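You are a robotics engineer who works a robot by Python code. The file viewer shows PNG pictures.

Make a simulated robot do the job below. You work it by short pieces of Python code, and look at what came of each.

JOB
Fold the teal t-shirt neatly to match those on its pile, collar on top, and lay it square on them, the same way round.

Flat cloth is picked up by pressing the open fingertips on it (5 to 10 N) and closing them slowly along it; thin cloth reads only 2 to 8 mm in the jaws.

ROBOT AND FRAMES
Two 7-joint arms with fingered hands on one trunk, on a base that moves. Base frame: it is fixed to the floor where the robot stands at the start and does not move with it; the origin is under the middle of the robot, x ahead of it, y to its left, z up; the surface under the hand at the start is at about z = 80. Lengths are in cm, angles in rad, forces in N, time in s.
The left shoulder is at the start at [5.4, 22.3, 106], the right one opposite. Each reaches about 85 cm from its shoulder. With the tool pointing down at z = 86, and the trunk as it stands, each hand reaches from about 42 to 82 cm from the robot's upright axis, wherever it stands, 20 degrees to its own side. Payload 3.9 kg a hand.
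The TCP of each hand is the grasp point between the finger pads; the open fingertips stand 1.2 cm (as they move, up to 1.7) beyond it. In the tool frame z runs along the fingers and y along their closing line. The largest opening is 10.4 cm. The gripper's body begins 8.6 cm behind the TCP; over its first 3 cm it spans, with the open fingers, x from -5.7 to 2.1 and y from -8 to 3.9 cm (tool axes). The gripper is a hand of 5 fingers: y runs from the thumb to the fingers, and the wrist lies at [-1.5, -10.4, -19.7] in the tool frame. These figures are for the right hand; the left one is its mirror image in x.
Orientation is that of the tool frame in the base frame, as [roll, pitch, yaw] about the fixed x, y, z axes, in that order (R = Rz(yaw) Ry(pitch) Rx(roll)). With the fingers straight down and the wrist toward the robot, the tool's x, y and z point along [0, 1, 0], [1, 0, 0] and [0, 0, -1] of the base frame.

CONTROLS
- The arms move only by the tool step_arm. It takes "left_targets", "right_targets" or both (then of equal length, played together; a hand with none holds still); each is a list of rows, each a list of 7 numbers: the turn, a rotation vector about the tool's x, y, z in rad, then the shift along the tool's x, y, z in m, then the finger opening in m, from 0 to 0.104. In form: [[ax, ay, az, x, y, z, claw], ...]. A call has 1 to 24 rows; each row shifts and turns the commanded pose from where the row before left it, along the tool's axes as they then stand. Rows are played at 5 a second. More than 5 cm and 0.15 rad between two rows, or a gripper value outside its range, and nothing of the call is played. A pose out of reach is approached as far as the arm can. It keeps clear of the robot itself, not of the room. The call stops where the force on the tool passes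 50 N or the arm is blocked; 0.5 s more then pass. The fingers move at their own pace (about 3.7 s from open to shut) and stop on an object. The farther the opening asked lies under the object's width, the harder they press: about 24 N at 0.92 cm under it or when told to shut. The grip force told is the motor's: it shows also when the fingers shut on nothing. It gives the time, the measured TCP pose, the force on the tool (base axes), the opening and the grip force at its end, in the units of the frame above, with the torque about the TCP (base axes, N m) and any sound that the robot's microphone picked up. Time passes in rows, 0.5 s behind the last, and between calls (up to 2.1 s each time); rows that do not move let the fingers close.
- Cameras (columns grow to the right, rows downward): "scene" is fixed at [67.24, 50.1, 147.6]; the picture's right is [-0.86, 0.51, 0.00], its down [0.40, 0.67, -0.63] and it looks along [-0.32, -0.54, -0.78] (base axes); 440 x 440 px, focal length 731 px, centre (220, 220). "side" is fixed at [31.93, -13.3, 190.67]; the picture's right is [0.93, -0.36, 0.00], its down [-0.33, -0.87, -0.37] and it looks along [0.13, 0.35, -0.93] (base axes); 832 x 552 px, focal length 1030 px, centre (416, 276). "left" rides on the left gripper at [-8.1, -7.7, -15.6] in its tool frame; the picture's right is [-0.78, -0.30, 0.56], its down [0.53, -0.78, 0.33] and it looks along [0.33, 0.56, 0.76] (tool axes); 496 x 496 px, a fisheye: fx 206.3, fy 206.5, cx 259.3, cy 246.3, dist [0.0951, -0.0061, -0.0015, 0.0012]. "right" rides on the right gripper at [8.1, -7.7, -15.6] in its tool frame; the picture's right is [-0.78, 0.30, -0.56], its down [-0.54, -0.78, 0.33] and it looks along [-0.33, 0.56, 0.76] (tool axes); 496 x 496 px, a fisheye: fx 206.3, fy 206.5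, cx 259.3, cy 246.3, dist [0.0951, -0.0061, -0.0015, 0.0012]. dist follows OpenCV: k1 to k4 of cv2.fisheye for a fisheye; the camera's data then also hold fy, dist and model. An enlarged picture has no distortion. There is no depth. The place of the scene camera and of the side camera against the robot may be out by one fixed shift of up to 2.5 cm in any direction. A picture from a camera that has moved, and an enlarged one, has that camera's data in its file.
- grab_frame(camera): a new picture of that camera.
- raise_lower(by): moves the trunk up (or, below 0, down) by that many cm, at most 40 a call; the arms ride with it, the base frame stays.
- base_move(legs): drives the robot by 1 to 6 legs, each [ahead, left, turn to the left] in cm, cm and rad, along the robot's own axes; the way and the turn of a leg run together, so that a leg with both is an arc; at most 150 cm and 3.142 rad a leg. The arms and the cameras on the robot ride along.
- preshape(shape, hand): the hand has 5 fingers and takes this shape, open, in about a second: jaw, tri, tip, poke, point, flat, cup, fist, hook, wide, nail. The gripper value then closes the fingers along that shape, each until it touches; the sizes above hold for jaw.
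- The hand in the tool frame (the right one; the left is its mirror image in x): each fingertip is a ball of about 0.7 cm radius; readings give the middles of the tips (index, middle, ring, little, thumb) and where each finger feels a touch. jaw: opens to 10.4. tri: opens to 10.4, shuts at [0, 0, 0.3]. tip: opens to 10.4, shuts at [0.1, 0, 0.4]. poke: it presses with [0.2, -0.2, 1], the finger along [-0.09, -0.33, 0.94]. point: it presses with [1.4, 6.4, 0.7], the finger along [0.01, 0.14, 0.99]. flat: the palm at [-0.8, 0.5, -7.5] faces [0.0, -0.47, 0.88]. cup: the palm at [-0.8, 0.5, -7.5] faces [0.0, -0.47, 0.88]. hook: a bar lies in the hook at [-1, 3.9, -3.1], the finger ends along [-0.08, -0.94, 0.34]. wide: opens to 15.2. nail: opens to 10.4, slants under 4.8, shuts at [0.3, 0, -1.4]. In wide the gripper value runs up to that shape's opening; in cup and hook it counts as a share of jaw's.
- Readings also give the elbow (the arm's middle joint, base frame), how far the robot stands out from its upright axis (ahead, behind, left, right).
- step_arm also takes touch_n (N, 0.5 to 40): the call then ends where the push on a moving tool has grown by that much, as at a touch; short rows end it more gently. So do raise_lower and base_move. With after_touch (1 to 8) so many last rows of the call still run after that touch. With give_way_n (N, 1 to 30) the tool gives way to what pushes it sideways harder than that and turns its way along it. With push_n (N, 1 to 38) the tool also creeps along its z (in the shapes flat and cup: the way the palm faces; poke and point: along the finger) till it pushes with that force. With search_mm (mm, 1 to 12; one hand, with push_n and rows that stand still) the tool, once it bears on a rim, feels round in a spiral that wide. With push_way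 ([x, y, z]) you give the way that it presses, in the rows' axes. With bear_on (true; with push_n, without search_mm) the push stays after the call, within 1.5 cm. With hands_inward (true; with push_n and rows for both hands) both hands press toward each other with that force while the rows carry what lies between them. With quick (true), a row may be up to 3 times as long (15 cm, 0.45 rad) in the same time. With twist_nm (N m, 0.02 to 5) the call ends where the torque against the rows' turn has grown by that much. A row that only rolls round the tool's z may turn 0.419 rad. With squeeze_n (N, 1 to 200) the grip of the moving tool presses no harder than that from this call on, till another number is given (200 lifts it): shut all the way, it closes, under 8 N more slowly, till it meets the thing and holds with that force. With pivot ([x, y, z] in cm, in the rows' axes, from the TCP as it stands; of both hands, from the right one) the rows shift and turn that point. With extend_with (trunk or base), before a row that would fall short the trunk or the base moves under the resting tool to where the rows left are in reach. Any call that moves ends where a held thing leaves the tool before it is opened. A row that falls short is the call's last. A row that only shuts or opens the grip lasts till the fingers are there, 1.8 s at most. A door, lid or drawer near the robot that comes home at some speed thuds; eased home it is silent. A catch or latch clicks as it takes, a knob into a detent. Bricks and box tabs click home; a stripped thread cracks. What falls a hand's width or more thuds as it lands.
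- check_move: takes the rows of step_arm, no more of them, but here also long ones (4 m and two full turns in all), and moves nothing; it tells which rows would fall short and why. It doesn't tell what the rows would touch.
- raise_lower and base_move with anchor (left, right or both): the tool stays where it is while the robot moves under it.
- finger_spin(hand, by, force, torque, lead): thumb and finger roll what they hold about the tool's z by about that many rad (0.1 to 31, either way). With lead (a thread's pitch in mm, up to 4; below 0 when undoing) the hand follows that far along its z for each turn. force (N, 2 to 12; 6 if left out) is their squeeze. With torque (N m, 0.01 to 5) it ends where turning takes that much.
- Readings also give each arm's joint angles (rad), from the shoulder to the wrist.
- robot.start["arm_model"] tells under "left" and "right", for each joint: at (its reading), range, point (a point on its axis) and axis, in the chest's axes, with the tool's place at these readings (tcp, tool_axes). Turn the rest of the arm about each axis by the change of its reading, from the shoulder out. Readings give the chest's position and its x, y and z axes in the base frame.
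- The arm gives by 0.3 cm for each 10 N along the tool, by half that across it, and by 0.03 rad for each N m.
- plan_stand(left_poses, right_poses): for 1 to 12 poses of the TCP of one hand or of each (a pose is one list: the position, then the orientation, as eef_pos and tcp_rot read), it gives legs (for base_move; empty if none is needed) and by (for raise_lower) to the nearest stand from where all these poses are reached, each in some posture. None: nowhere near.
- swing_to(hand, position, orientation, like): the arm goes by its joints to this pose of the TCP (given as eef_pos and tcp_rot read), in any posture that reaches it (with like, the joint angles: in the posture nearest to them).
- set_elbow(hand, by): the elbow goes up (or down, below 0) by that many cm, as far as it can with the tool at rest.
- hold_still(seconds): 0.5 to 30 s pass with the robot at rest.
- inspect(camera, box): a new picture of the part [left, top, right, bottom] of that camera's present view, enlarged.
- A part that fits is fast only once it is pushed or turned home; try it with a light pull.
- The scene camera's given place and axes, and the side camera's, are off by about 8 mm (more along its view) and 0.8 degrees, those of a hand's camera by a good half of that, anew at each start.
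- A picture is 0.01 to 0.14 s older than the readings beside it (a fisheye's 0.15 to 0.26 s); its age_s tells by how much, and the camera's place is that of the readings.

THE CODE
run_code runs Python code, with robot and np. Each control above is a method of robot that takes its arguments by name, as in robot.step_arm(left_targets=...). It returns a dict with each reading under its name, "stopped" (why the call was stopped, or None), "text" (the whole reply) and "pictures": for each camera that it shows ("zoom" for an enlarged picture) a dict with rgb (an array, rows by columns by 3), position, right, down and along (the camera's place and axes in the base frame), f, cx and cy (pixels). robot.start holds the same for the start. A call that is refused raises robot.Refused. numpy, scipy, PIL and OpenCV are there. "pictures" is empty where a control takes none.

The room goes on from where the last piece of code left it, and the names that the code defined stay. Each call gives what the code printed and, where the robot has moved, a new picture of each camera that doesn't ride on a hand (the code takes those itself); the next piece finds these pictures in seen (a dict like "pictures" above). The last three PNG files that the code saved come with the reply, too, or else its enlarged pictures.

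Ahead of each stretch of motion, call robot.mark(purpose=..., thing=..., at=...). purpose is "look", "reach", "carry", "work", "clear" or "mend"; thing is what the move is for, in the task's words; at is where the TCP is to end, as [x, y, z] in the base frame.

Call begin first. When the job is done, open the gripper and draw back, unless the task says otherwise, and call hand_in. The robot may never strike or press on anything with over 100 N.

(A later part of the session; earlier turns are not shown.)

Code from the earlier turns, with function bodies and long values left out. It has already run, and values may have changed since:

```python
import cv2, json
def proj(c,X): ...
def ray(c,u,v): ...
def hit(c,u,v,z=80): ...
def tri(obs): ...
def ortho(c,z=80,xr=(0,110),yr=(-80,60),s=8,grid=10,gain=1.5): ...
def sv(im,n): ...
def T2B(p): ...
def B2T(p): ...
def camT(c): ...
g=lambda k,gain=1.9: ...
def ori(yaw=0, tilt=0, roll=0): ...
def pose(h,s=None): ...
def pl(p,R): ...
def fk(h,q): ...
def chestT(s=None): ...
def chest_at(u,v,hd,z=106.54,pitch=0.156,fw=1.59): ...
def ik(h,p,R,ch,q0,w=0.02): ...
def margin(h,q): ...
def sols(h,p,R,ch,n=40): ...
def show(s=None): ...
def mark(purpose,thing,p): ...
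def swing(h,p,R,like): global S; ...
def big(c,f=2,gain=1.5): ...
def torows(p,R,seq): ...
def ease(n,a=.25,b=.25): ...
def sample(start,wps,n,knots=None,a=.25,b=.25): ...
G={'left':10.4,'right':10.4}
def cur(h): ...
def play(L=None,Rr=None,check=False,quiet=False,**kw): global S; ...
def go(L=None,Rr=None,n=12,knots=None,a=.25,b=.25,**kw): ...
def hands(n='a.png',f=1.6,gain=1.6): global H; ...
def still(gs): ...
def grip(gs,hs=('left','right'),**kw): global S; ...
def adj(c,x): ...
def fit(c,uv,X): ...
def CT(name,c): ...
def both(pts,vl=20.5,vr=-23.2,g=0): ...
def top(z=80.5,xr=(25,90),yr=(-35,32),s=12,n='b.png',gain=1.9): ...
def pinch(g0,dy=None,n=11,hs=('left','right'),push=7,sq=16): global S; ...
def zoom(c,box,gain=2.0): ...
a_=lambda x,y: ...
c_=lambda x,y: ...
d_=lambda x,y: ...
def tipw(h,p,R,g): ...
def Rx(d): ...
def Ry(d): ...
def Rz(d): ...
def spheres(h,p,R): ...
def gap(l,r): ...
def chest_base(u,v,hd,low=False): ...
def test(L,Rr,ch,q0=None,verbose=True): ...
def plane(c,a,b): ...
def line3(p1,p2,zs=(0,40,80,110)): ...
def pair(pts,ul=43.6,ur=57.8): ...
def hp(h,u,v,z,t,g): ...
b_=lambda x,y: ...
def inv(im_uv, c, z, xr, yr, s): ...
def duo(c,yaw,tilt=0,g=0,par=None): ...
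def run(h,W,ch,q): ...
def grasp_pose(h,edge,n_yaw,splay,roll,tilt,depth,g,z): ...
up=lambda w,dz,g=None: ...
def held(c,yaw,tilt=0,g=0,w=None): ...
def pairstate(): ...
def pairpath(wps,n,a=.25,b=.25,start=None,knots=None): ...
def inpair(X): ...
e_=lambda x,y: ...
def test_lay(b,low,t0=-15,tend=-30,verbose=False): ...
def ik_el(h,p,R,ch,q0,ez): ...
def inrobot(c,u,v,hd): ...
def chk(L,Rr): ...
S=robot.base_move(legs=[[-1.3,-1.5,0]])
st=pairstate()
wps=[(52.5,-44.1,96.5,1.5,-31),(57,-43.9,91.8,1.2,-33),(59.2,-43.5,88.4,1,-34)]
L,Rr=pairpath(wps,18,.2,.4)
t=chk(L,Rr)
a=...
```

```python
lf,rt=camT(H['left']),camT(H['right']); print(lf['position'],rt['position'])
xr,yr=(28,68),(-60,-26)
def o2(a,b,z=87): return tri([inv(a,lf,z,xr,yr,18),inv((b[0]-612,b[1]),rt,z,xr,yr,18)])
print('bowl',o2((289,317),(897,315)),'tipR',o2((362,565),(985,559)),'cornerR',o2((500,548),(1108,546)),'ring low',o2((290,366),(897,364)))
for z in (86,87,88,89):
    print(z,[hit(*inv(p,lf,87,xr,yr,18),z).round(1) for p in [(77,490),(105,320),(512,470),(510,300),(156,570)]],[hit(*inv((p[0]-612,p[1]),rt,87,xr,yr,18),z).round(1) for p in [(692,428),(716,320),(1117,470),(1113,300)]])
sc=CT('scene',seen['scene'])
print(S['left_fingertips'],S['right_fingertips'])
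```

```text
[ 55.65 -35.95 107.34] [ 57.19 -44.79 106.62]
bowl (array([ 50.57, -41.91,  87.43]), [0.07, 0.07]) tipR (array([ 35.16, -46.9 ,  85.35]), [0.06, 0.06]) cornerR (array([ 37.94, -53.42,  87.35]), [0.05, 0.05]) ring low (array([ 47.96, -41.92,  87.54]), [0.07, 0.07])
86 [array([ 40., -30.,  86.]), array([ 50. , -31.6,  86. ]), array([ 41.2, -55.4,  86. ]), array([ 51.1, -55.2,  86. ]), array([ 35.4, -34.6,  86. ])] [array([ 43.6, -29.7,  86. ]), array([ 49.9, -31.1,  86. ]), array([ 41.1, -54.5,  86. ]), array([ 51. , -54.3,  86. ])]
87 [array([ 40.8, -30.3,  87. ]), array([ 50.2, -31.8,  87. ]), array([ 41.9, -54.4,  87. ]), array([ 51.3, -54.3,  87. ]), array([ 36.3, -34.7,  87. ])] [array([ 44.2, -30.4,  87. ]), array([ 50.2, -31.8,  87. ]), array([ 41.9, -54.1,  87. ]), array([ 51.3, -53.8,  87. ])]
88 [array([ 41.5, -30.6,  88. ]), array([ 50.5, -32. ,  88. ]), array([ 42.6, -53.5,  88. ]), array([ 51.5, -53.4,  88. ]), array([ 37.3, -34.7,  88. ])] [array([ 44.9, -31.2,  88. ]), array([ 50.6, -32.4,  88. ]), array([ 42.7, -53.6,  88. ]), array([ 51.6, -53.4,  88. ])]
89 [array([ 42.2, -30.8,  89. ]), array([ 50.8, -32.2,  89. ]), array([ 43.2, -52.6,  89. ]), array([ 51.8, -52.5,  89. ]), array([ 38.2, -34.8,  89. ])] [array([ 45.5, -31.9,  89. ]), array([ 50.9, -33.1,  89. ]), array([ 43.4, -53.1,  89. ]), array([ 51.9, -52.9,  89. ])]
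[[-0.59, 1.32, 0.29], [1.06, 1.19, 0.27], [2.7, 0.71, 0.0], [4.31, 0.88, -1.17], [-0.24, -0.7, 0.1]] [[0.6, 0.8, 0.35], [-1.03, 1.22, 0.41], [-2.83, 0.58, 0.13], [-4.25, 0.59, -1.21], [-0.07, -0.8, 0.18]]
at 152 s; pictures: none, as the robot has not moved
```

```python
mark('clear','teal t-shirt (on the pile)',[64,-36,93])
W=[(59.9,-43.4,87.8,0.5,-34,0),(61.3,-43.4,87.7,0.5,-31,2.4),(63.2,-43.4,87.7,0.5,-25,3.2),(65,-43.4,88.1,0.5,-20,3.4),(65,-43,92,0.5,-14,3.6)]
o=[held(w[:3],w[3],w[4],w[5]) for w in W]; kn=[0,3,8,12,15,20]
L=sample(cur('left'),[x[0] for x in o],20,kn,.05,.1); Rr=sample(cur('right'),[x[1] for x in o],20,kn,.05,.1)
t=chk(L,Rr); print(t)
if 'every row' in t:
    play(L,Rr); hands(gain=1.9)
    sv(np.hstack([ortho(camT(H[h]),z=87.4,xr=(28,68),yr=(-60,-26),s=18,grid=2,gain=2.2) for h in ('left','right')]),'c.png')
```

```text
every row is in reach
t 156.7 stopped None
left [ 64.92 -35.74  92.04] z [-0.08 -0.21 -0.97] y [ 0.86 -0.51  0.04] F [ 0.87 -1.15 -0.3 ] w 3.56 g 0.0 q [ 1.73 -0.2  -1.66  0.86  1.22 -0.95  1.07] el [ 50.23   4.6  111.6 ]
right [ 65.07 -50.18  91.96] z [-0.04  0.09 -1.  ] y [ 0.99  0.1  -0.03] F [0.1  0.28 0.4 ] w 3.41 g 0.0 q [ 1.53  0.72 -1.16  0.93  1.54 -1.18 -0.28] el [ 26.23 -47.   107.1 ]
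at 157 s; pictures: scene, side, a.png, c.png
```

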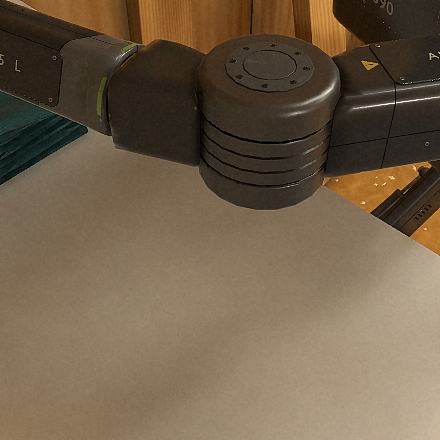

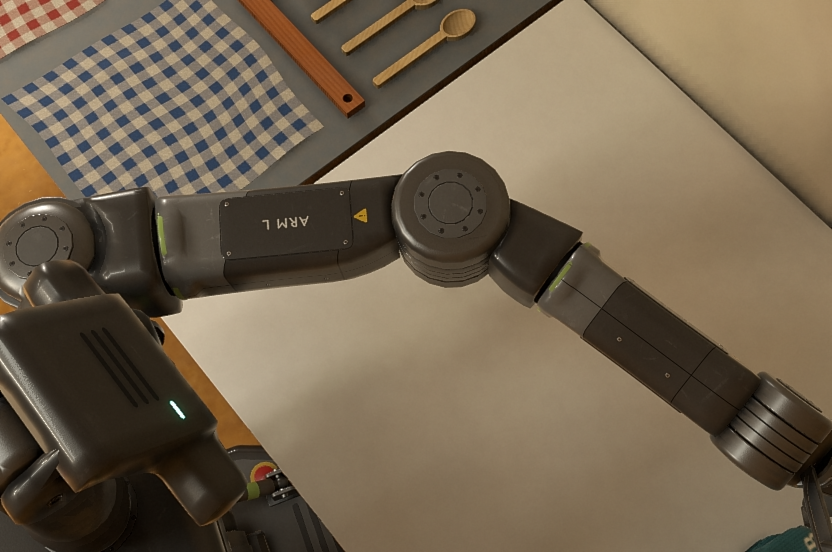

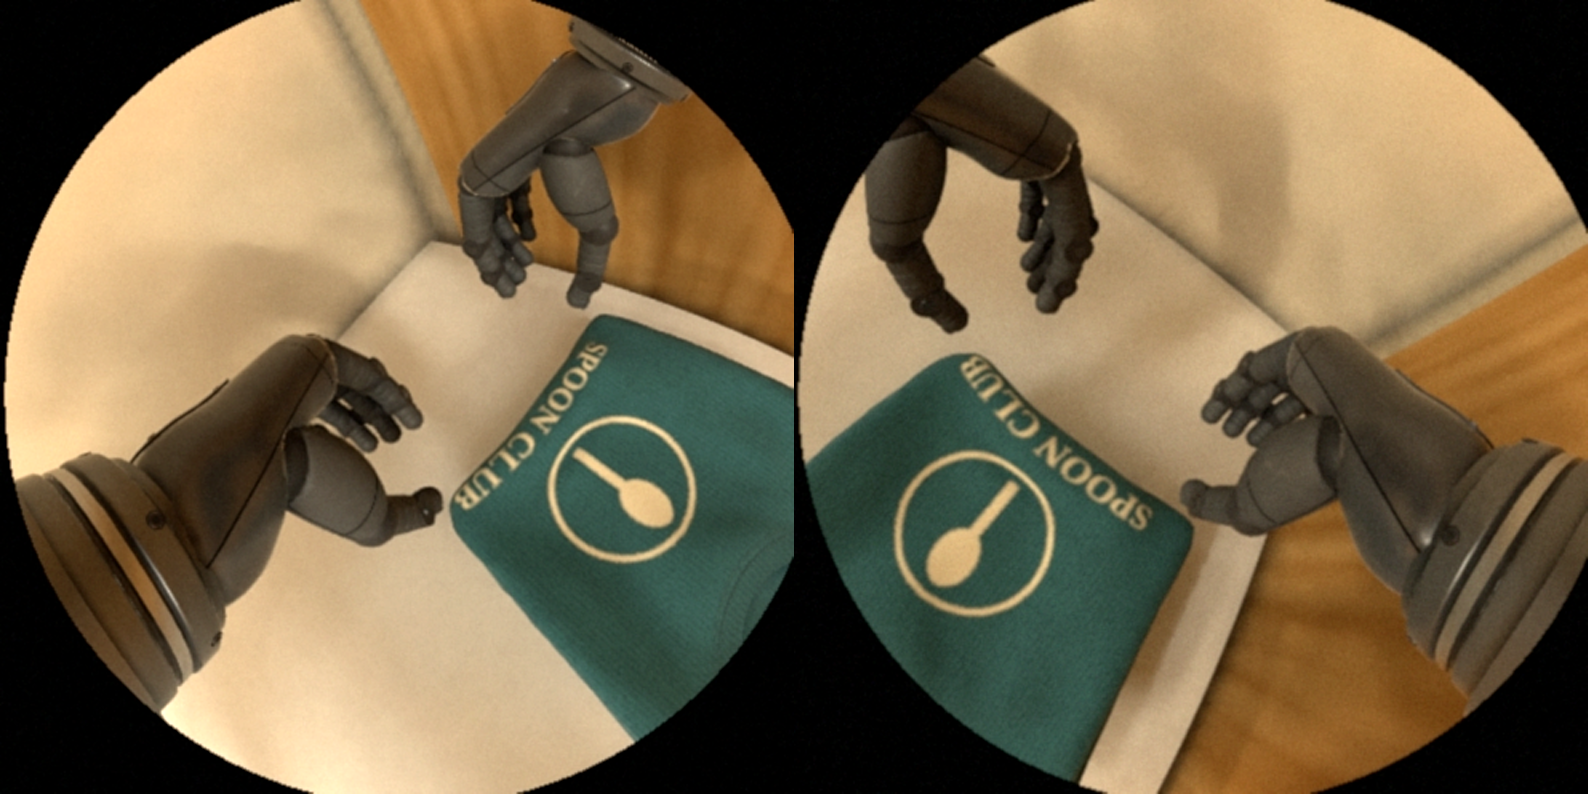

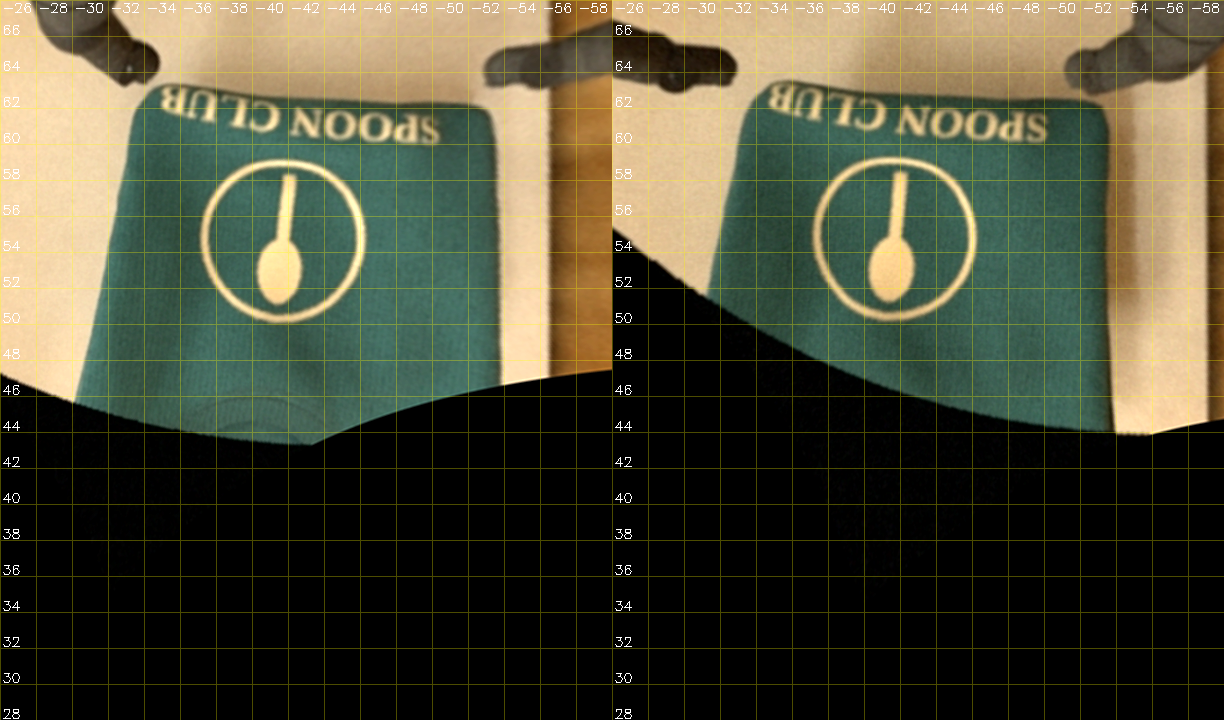

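```python
mark('reach','teal t-shirt (overhanging side)',[44,-20,93])
L=sample(cur('left'),[([58,-28,96],ori(-50,3),3),([44,-20,93],ori(-85,10),2)],15); Rr=sample(cur('right'),[([60,-49,97],ori(5,0),5),([51,-46,99],ori(0,-5),7)],15)
print(min(gap(l,r)[0] for l,r in zip(L,Rr))); t=chk(L,Rr); print(t)
if 'every row' in t:
    play(L,Rr); hands(gain=1.9)
    sv(np.hstack([ortho(camT(H[h]),z=87.2,xr=(28,68),yr=(-60,-26),s=18,grid=2,gain=2.2) for h in ('left','right')]),'c.png')
    zf,a=zoom('scene',[0,20,130,190],3.2); sv(cv2.resize(a,None,fx=1.8,fy=1.8,interpolation=cv2.INTER_CUBIC),'b.png')
```

```text
4.2
every row is in reach
t 160.0 stopped None
left [ 43.98 -19.99  92.9 ] z [ 0.02 -0.17 -0.99] y [ 0.08 -0.98  0.17] F [ 0.84 -1.24  0.4 ] w 1.96 g 0.0 q [ 1.78  0.36 -1.65  2.07  1.09 -0.82  0.78] el [ 55.69  21.97 113.1 ]
right [ 50.97 -45.97  98.96] z [-0.08  0.   -1.  ] y [ 1.   -0.   -0.08] F [ 0.16 -0.16  0.  ] w 7.17 g 0.0 q [ 1.59  1.14 -1.15  1.7   1.46 -1.36  0.22] el [ 13.88 -51.84 109.6 ]
at 160 s; pictures: scene, side, a.png, c.png, b.png
```

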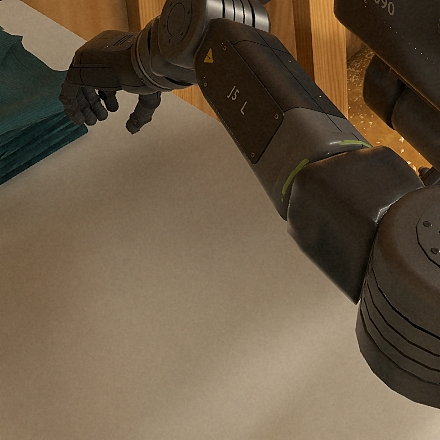

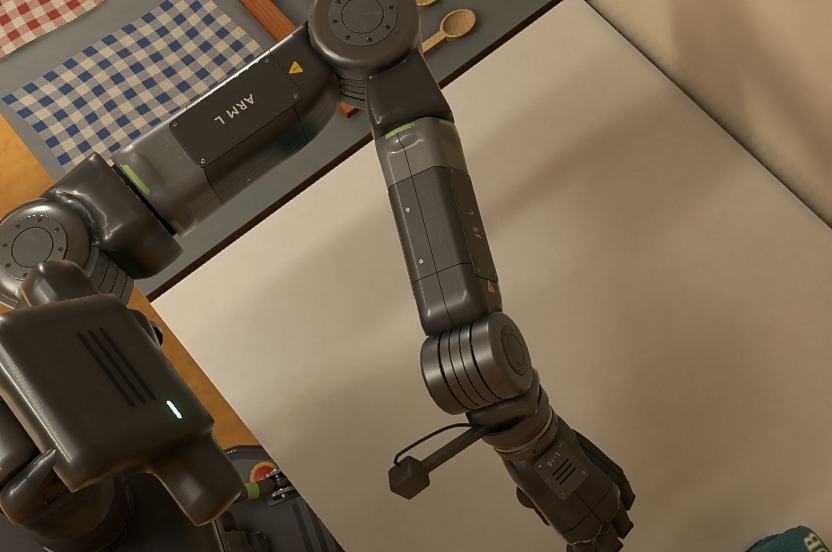

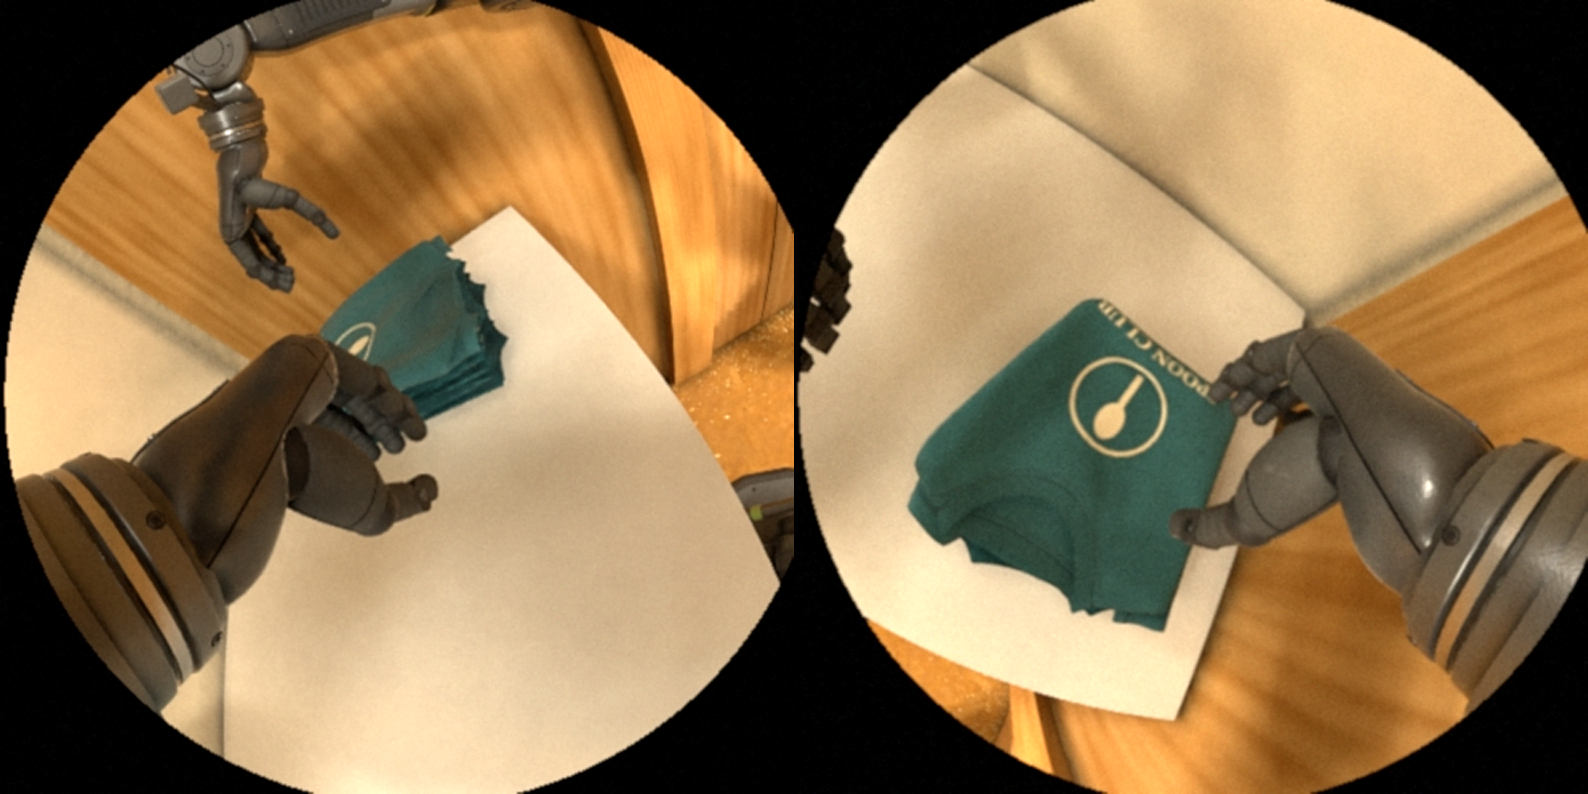

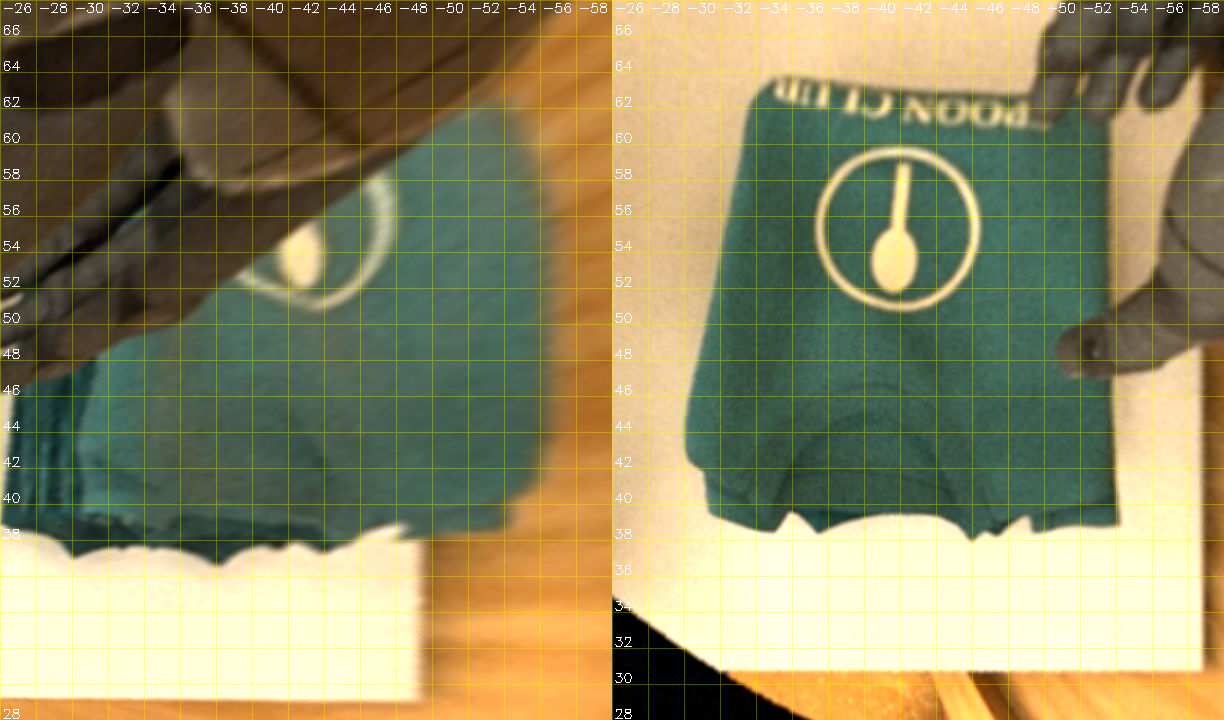

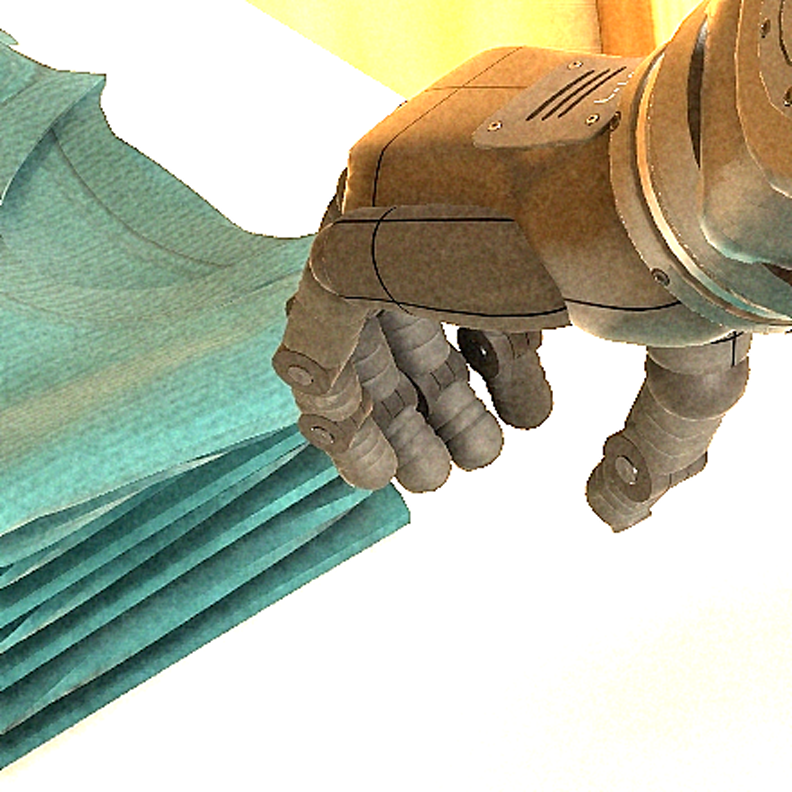

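```python
zc,a=zoom('left',[225,140,345,260],3.0); zd,b=zoom('right',[60,240,250,410],2.8)
sv(cv2.resize(np.hstack([a,b]),None,fx=1.6,fy=1.6,interpolation=cv2.INTER_CUBIC),'a.png')
ze,a=zoom('right',[60,250,150,360],3.2); zg,b=zoom('right',[150,320,250,410],3.2)
sv(cv2.resize(np.hstack([a,b]),None,fx=1.5,fy=1.5,interpolation=cv2.INTER_CUBIC),'b.png')
print(camT(H['left'])['position'],camT(H['right'])['position'])
```

```text
[ 34.86 -10.34 106.92] [ 44.47 -37.92 115.13]
at 160 s; pictures: a.png, b.png
```

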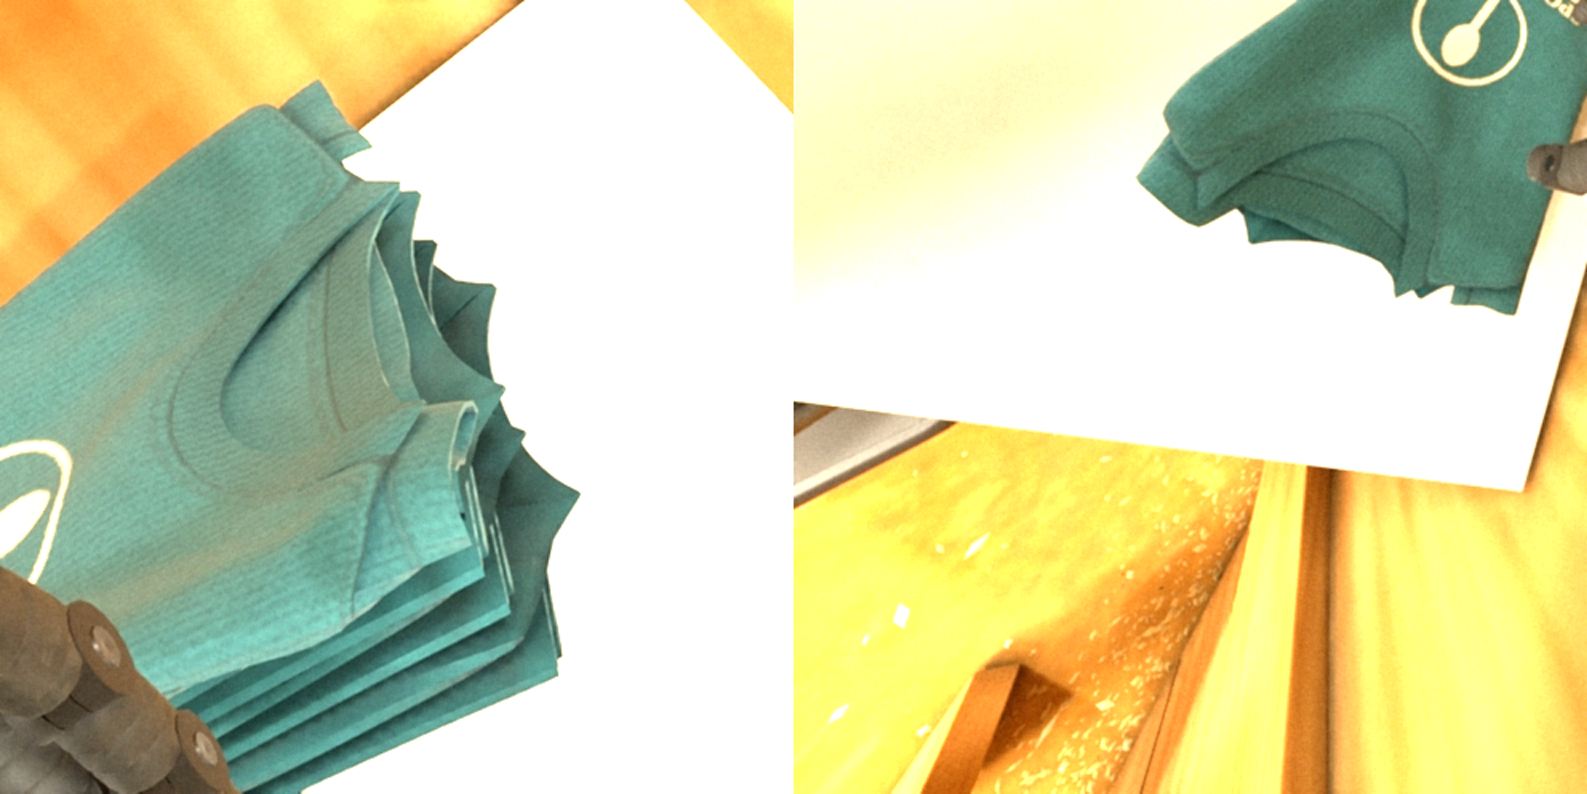

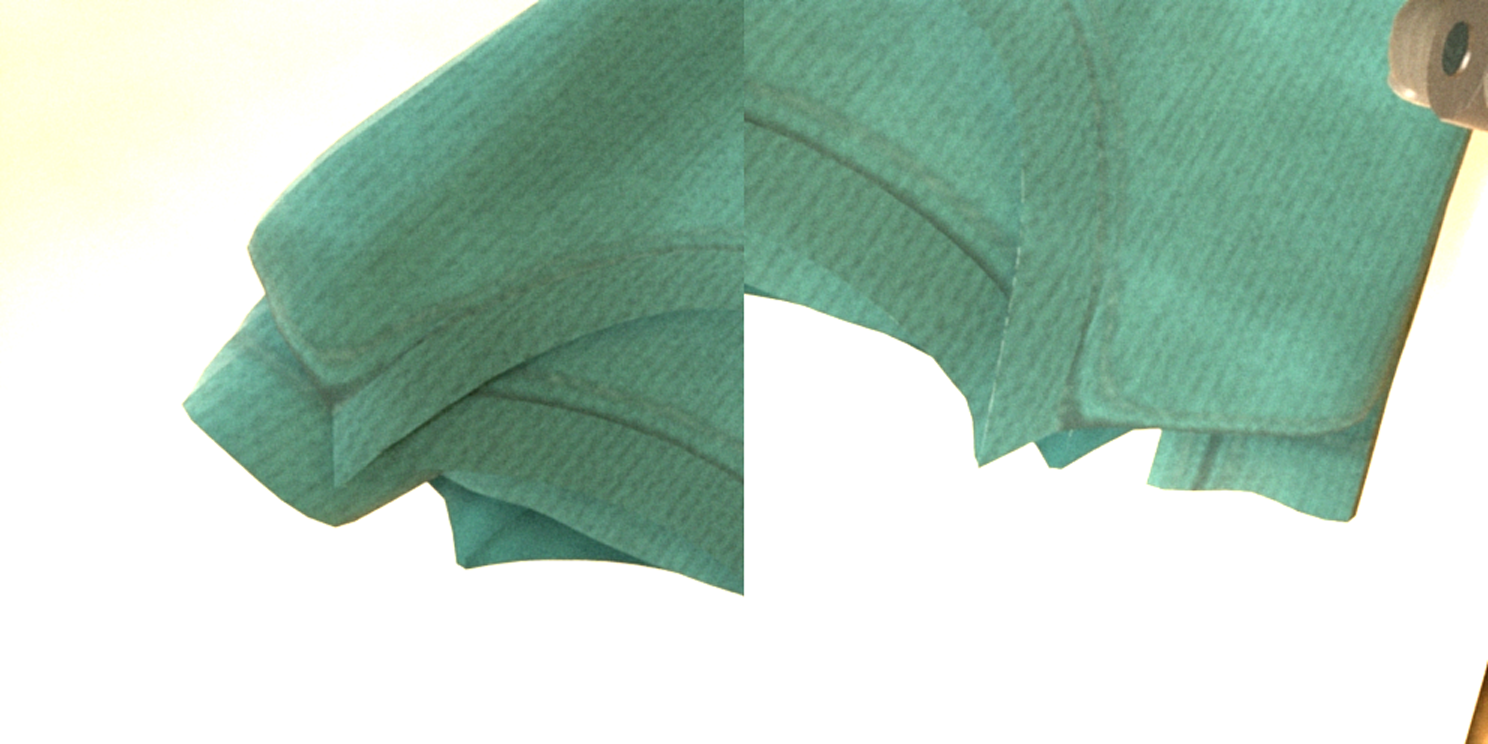

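```python
C=camT(zc);E=camT(ze);Gm=camT(zg)
c2=lambda x,y:(C,x/1.6,y/1.6); e2=lambda x,y:(E,x/1.5,y/1.5); g2=lambda x,y:(Gm,x/1.5-496,y/1.5)
for n,o in [('shoulder L',[c2(348,620),e2(249,245)]),('hem L',[c2(470,545),e2(184,404)]),('collar L',[c2(425,402),e2(337,487)]),('collar R',[c2(399,183),g2(979,465)]),('hem R',[c2(317,80),g2(1352,520)]),('shoulder R',[c2(262,105),g2(1365,420)]),('flap R end',[c2(370,148),g2(1149,483)]),('pile tip L',[c2(504,386),e2(464,568)]),('pile tip R',[c2(417,192),g2(1057,468)])]:
    print(n,*tri(o))
print('pile hem corner L (z 84)',hit(*c2(483,575),84.0),' 2nd',hit(*c2(509,612),82.2),' bottom',hit(*c2(557,674),80.2))
```

```text
shoulder L [ 42.62 -30.25  87.3 ] [0.19, 0.19]
hem L [ 39.55 -31.19  86.42] [0.17, 0.17]
collar L [ 39.13 -34.66  87.88] [0.01, 0.01]
collar R [ 37.7  -46.26  86.4 ] [0.02, 0.02]
hem R [ 38.68 -54.53  86.84] [0.05, 0.05]
shoulder R [ 40.58 -53.4   87.89] [0.1, 0.1]
flap R end [ 38.11 -49.97  85.96] [0.02, 0.02]
pile tip L [ 37.74 -37.54  84.57] [0.03, 0.03]
pile tip R [ 37.57 -48.44  84.5 ] [0.03, 0.03]
pile hem corner L (z 84) [ 40.25 -32.39  84.  ]  2nd [ 40.39 -32.46  82.2 ]  bottom [ 40.27 -31.44  80.2 ]
at 160 s; pictures: none, as the robot has not moved
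```

```python
mark('mend','teal t-shirt (tuck the spread side in)',[45,-24,86])
S=robot.preshape(shape='flat',hand='left'); G['left']=S['left_gripper_width']; show(); print(S['left_fingertips'],S['left_gripper_width'],S['left_shape'])
hands(gain=1.9)
zf,a=zoom('scene',[0,0,200,200],2.6); sv(cv2.resize(a,None,fx=1.8,fy=1.8,interpolation=cv2.INTER_CUBIC),'b.png')
```

```text
t 160.9 stopped None
left [ 43.93 -19.96  92.99] z [ 0.02 -0.17 -0.99] y [ 0.08 -0.98  0.17] F [ 0.65 -1.18  0.4 ] w 9.59 g 0.1 q [ 1.78  0.36 -1.65  2.07  1.09 -0.82  0.78] el [ 55.69  21.97 113.1 ]
right [ 51.   -45.99  98.96] z [-0.08  0.   -1.  ] y [ 1.    0.   -0.08] F [ 0.12 -0.25  0.1 ] w 7.17 g 0.1 q [ 1.59  1.14 -1.15  1.7   1.46 -1.36  0.22] el [ 13.88 -51.84 109.6 ]
[[-1.08, 9.2, -1.9], [1.03, 10.35, -1.71], [3.29, 9.39, -1.95], [5.65, 7.29, -3.18], [-4.53, 5.41, -4.53]] 9.59 flat
at 161 s; pictures: scene, side, a.png, b.png
```

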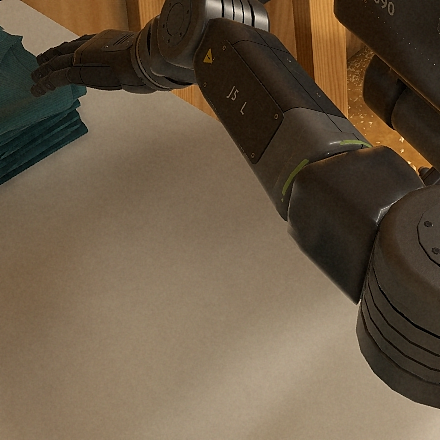

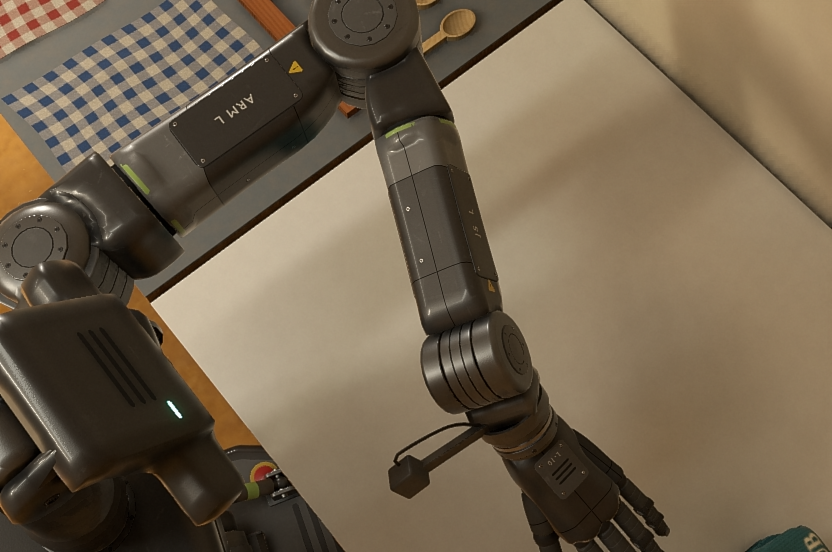

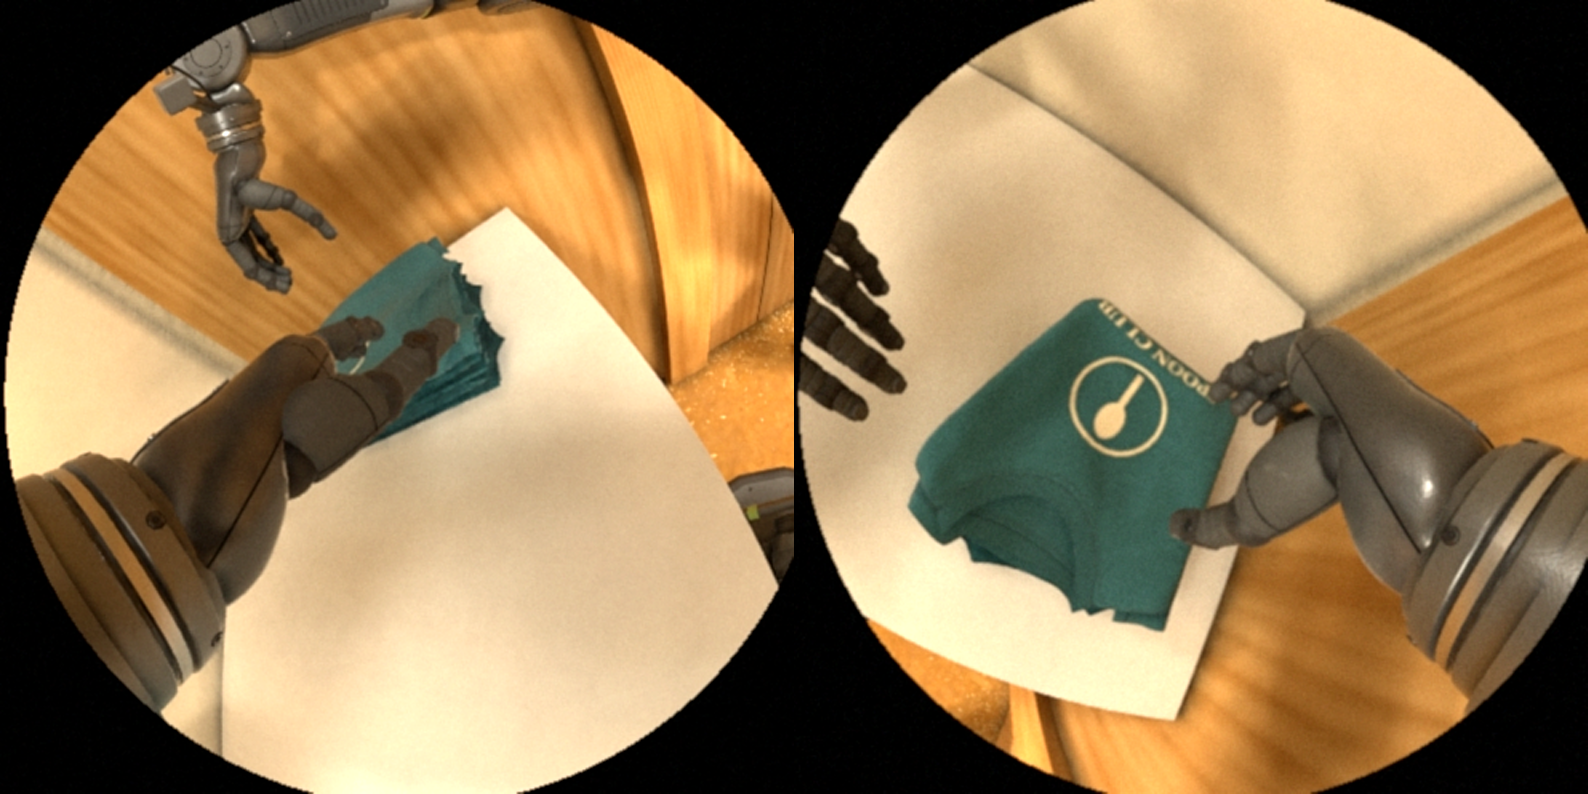

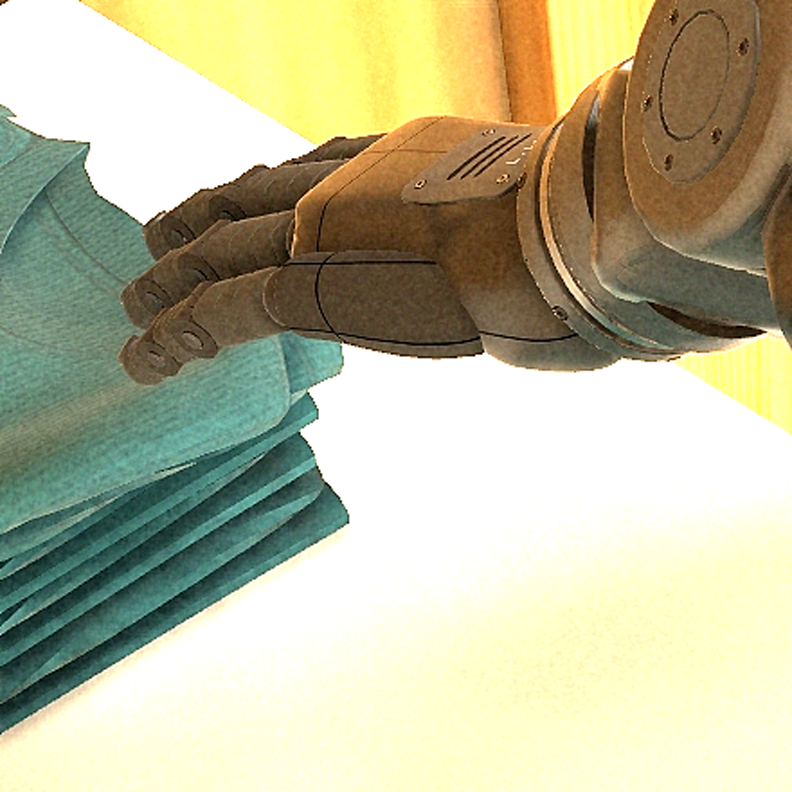

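```python
print(S['text'])
hands()
```

```text
time_s: 160.9
left_eef_pos: [48.03, -4.57, 92.99]
left_tcp_rot: [2.969, -0.002, 0.416]
left_wrist_force: [1.0, -0.9, 0.4]
left_ft_torque: [0.14, 0.11, -0.07]
left_gripper_width: 9.59
left_grasp_force: 0.1
left_shape: flat
left_fingertips: [[-1.08, 9.2, -1.9], [1.03, 10.35, -1.71], [3.29, 9.39, -1.95], [5.65, 7.29, -3.18], [-4.53, 5.41, -4.53]]
left_joint angles: [1.778, 0.363, -1.649, 2.07, 1.091, -0.822, 0.778]
left_elbow: [45.5, 38.9, 113.1]
right_eef_pos: [63.19, -26.88, 98.96]
right_tcp_rot: [-3.06, -0.003, 1.904]
right_wrist_force: [0.2, -0.2, 0.1]
right_ft_torque: [0.03, 0.04, 0.02]
right_gripper_width: 7.17
right_grasp_force: 0.1
right_shape: jaw
right_fingertips: [[0.67, 4.22, 0.46], [-1.27, 4.2, 0.41], [-2.8, 4.22, 0.03], [-4.26, 4.37, -1.18], [0.09, -4.38, 0.36]]
right_joint angles: [1.59, 1.138, -1.154, 1.702, 1.456, -1.36, 0.222]
right_elbow: [30.0, -44.5, 109.6]
trunk travel left (down, up): [-22.1, 17.1]
robot x, y, heading: [10.63, 6.26, 0.008]
stands out: [60.0, 41.0, 38.0, 59.0]
chest position: [10.6, 6.49, 110.44]
chest axes: [[0.9942, 0.0041, -0.1072], [-0.0039, 1.0, 0.0016], [0.1072, -0.0012, 0.9942]]
stops so far: 1
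at 161 s; pictures: a.png
```

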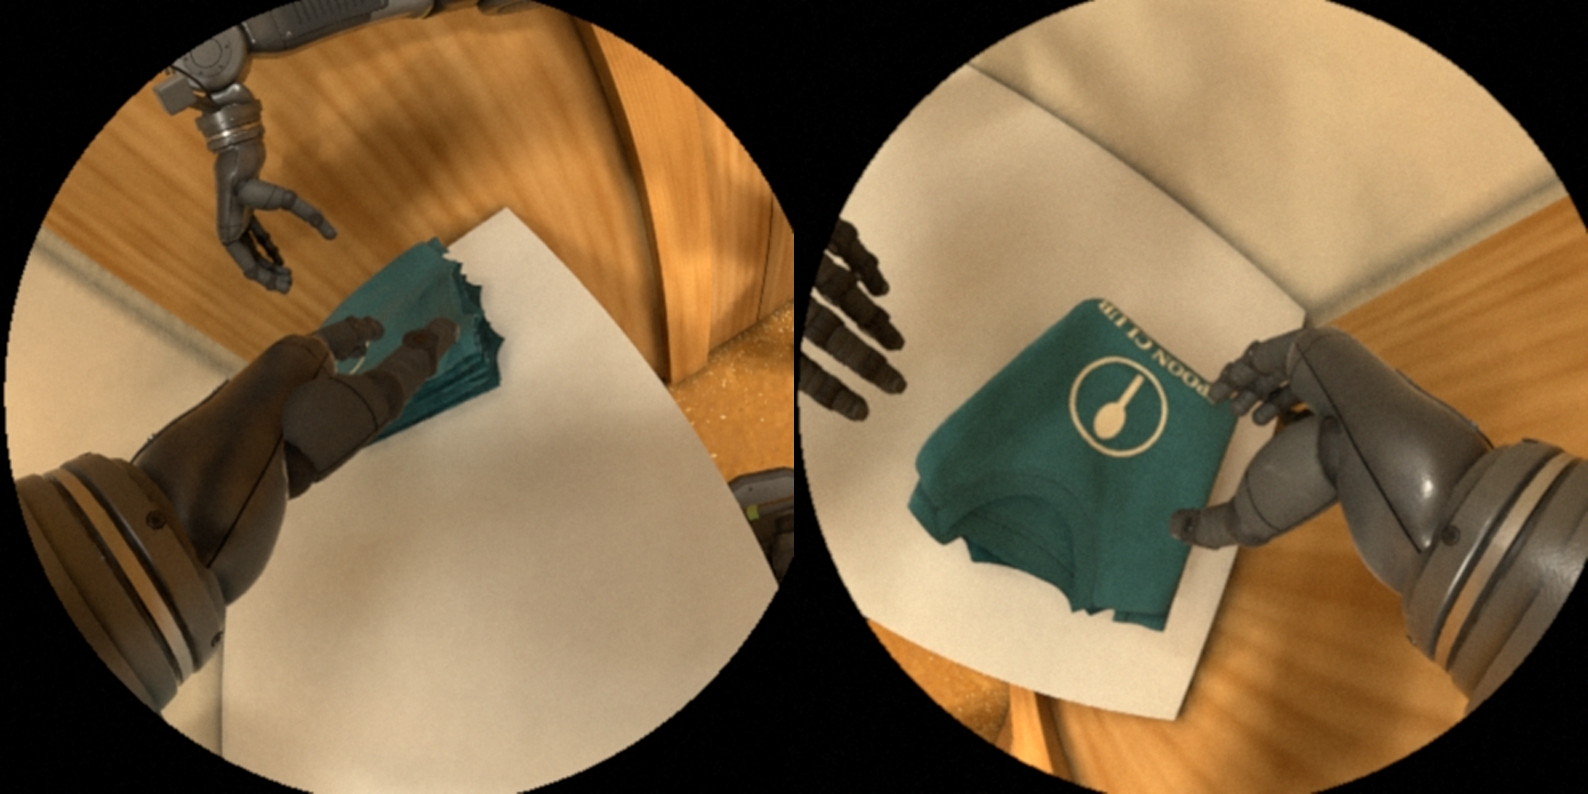

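```python
from PIL import Image
r=robot.grab_frame(camera='scene'); sc=r['pictures']['scene']
r=robot.grab_frame(camera='side'); sd=r['pictures']['side']
Image.fromarray(sc['rgb']).resize((880,880)).save('b.png')
Image.fromarray(sd['rgb']).resize((1664,1104)).save('c.png')
```

```text
at 161 s; pictures: b.png, c.png
```

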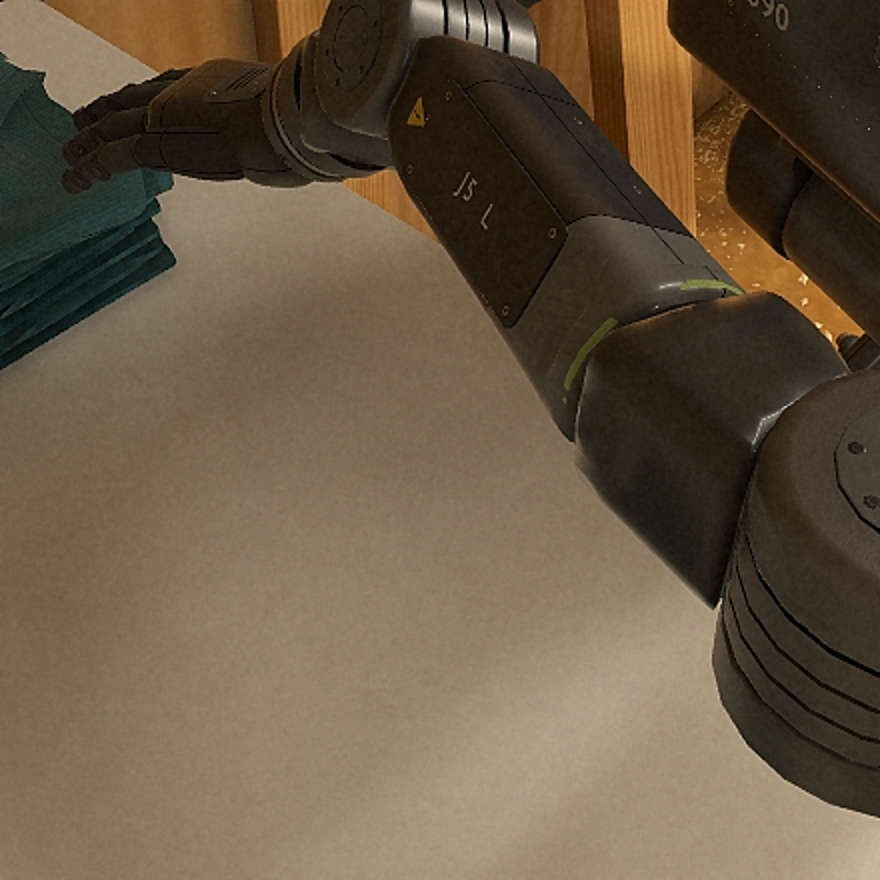

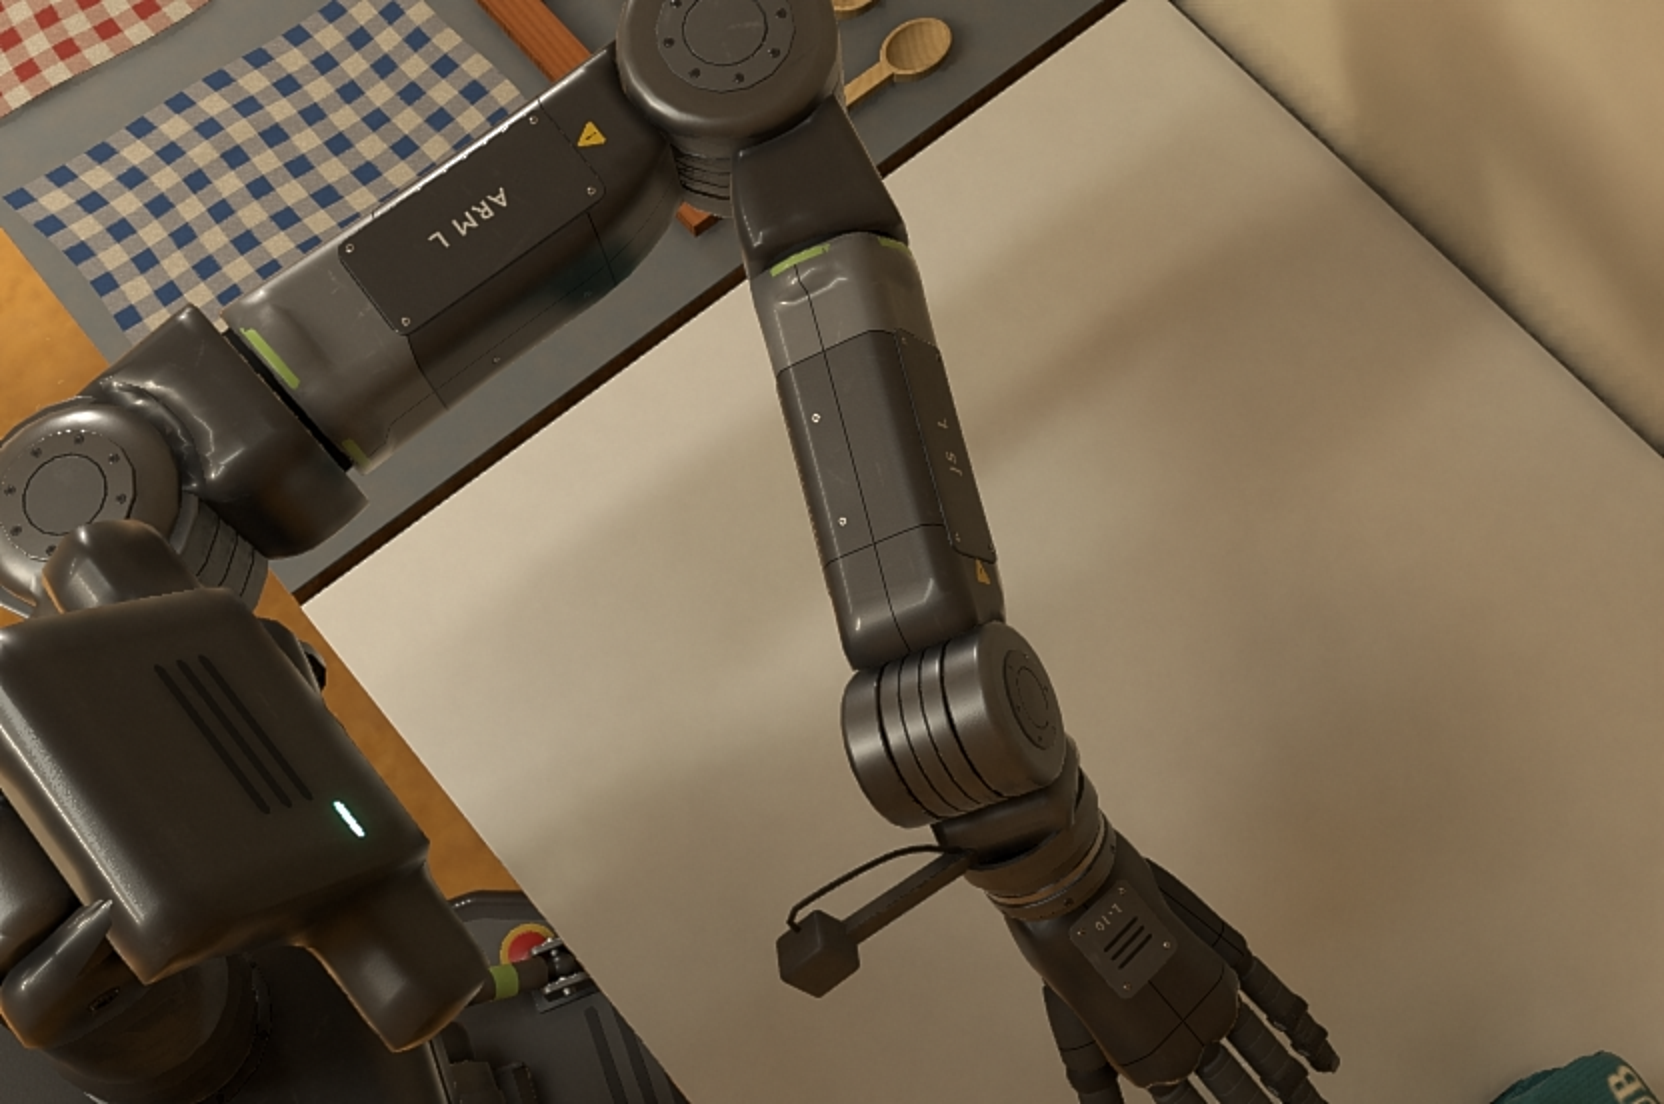

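```python
z1,i1=zoom('scene',[0,20,110,190],3.0)
Image.fromarray(i1).resize((int(i1.shape[1]*1.4),int(i1.shape[0]*1.4))).save('a.png')
z2,i2=zoom('left',[200,120,350,290],3.0)
Image.fromarray(i2).resize((int(i2.shape[1]*1.6),int(i2.shape[0]*1.6))).save('b.png')
z3,i3=zoom('right',[50,170,300,410],2.0)
Image.fromarray(i3).resize((int(i3.shape[1]*1.8),int(i3.shape[0]*1.8))).save('c.png')
print(i1.shape,i2.shape,i3.shape)
```

```text
(440, 440, 3) (496, 496, 3) (496, 496, 3)
at 161 s; pictures: a.png, b.png, c.png
```

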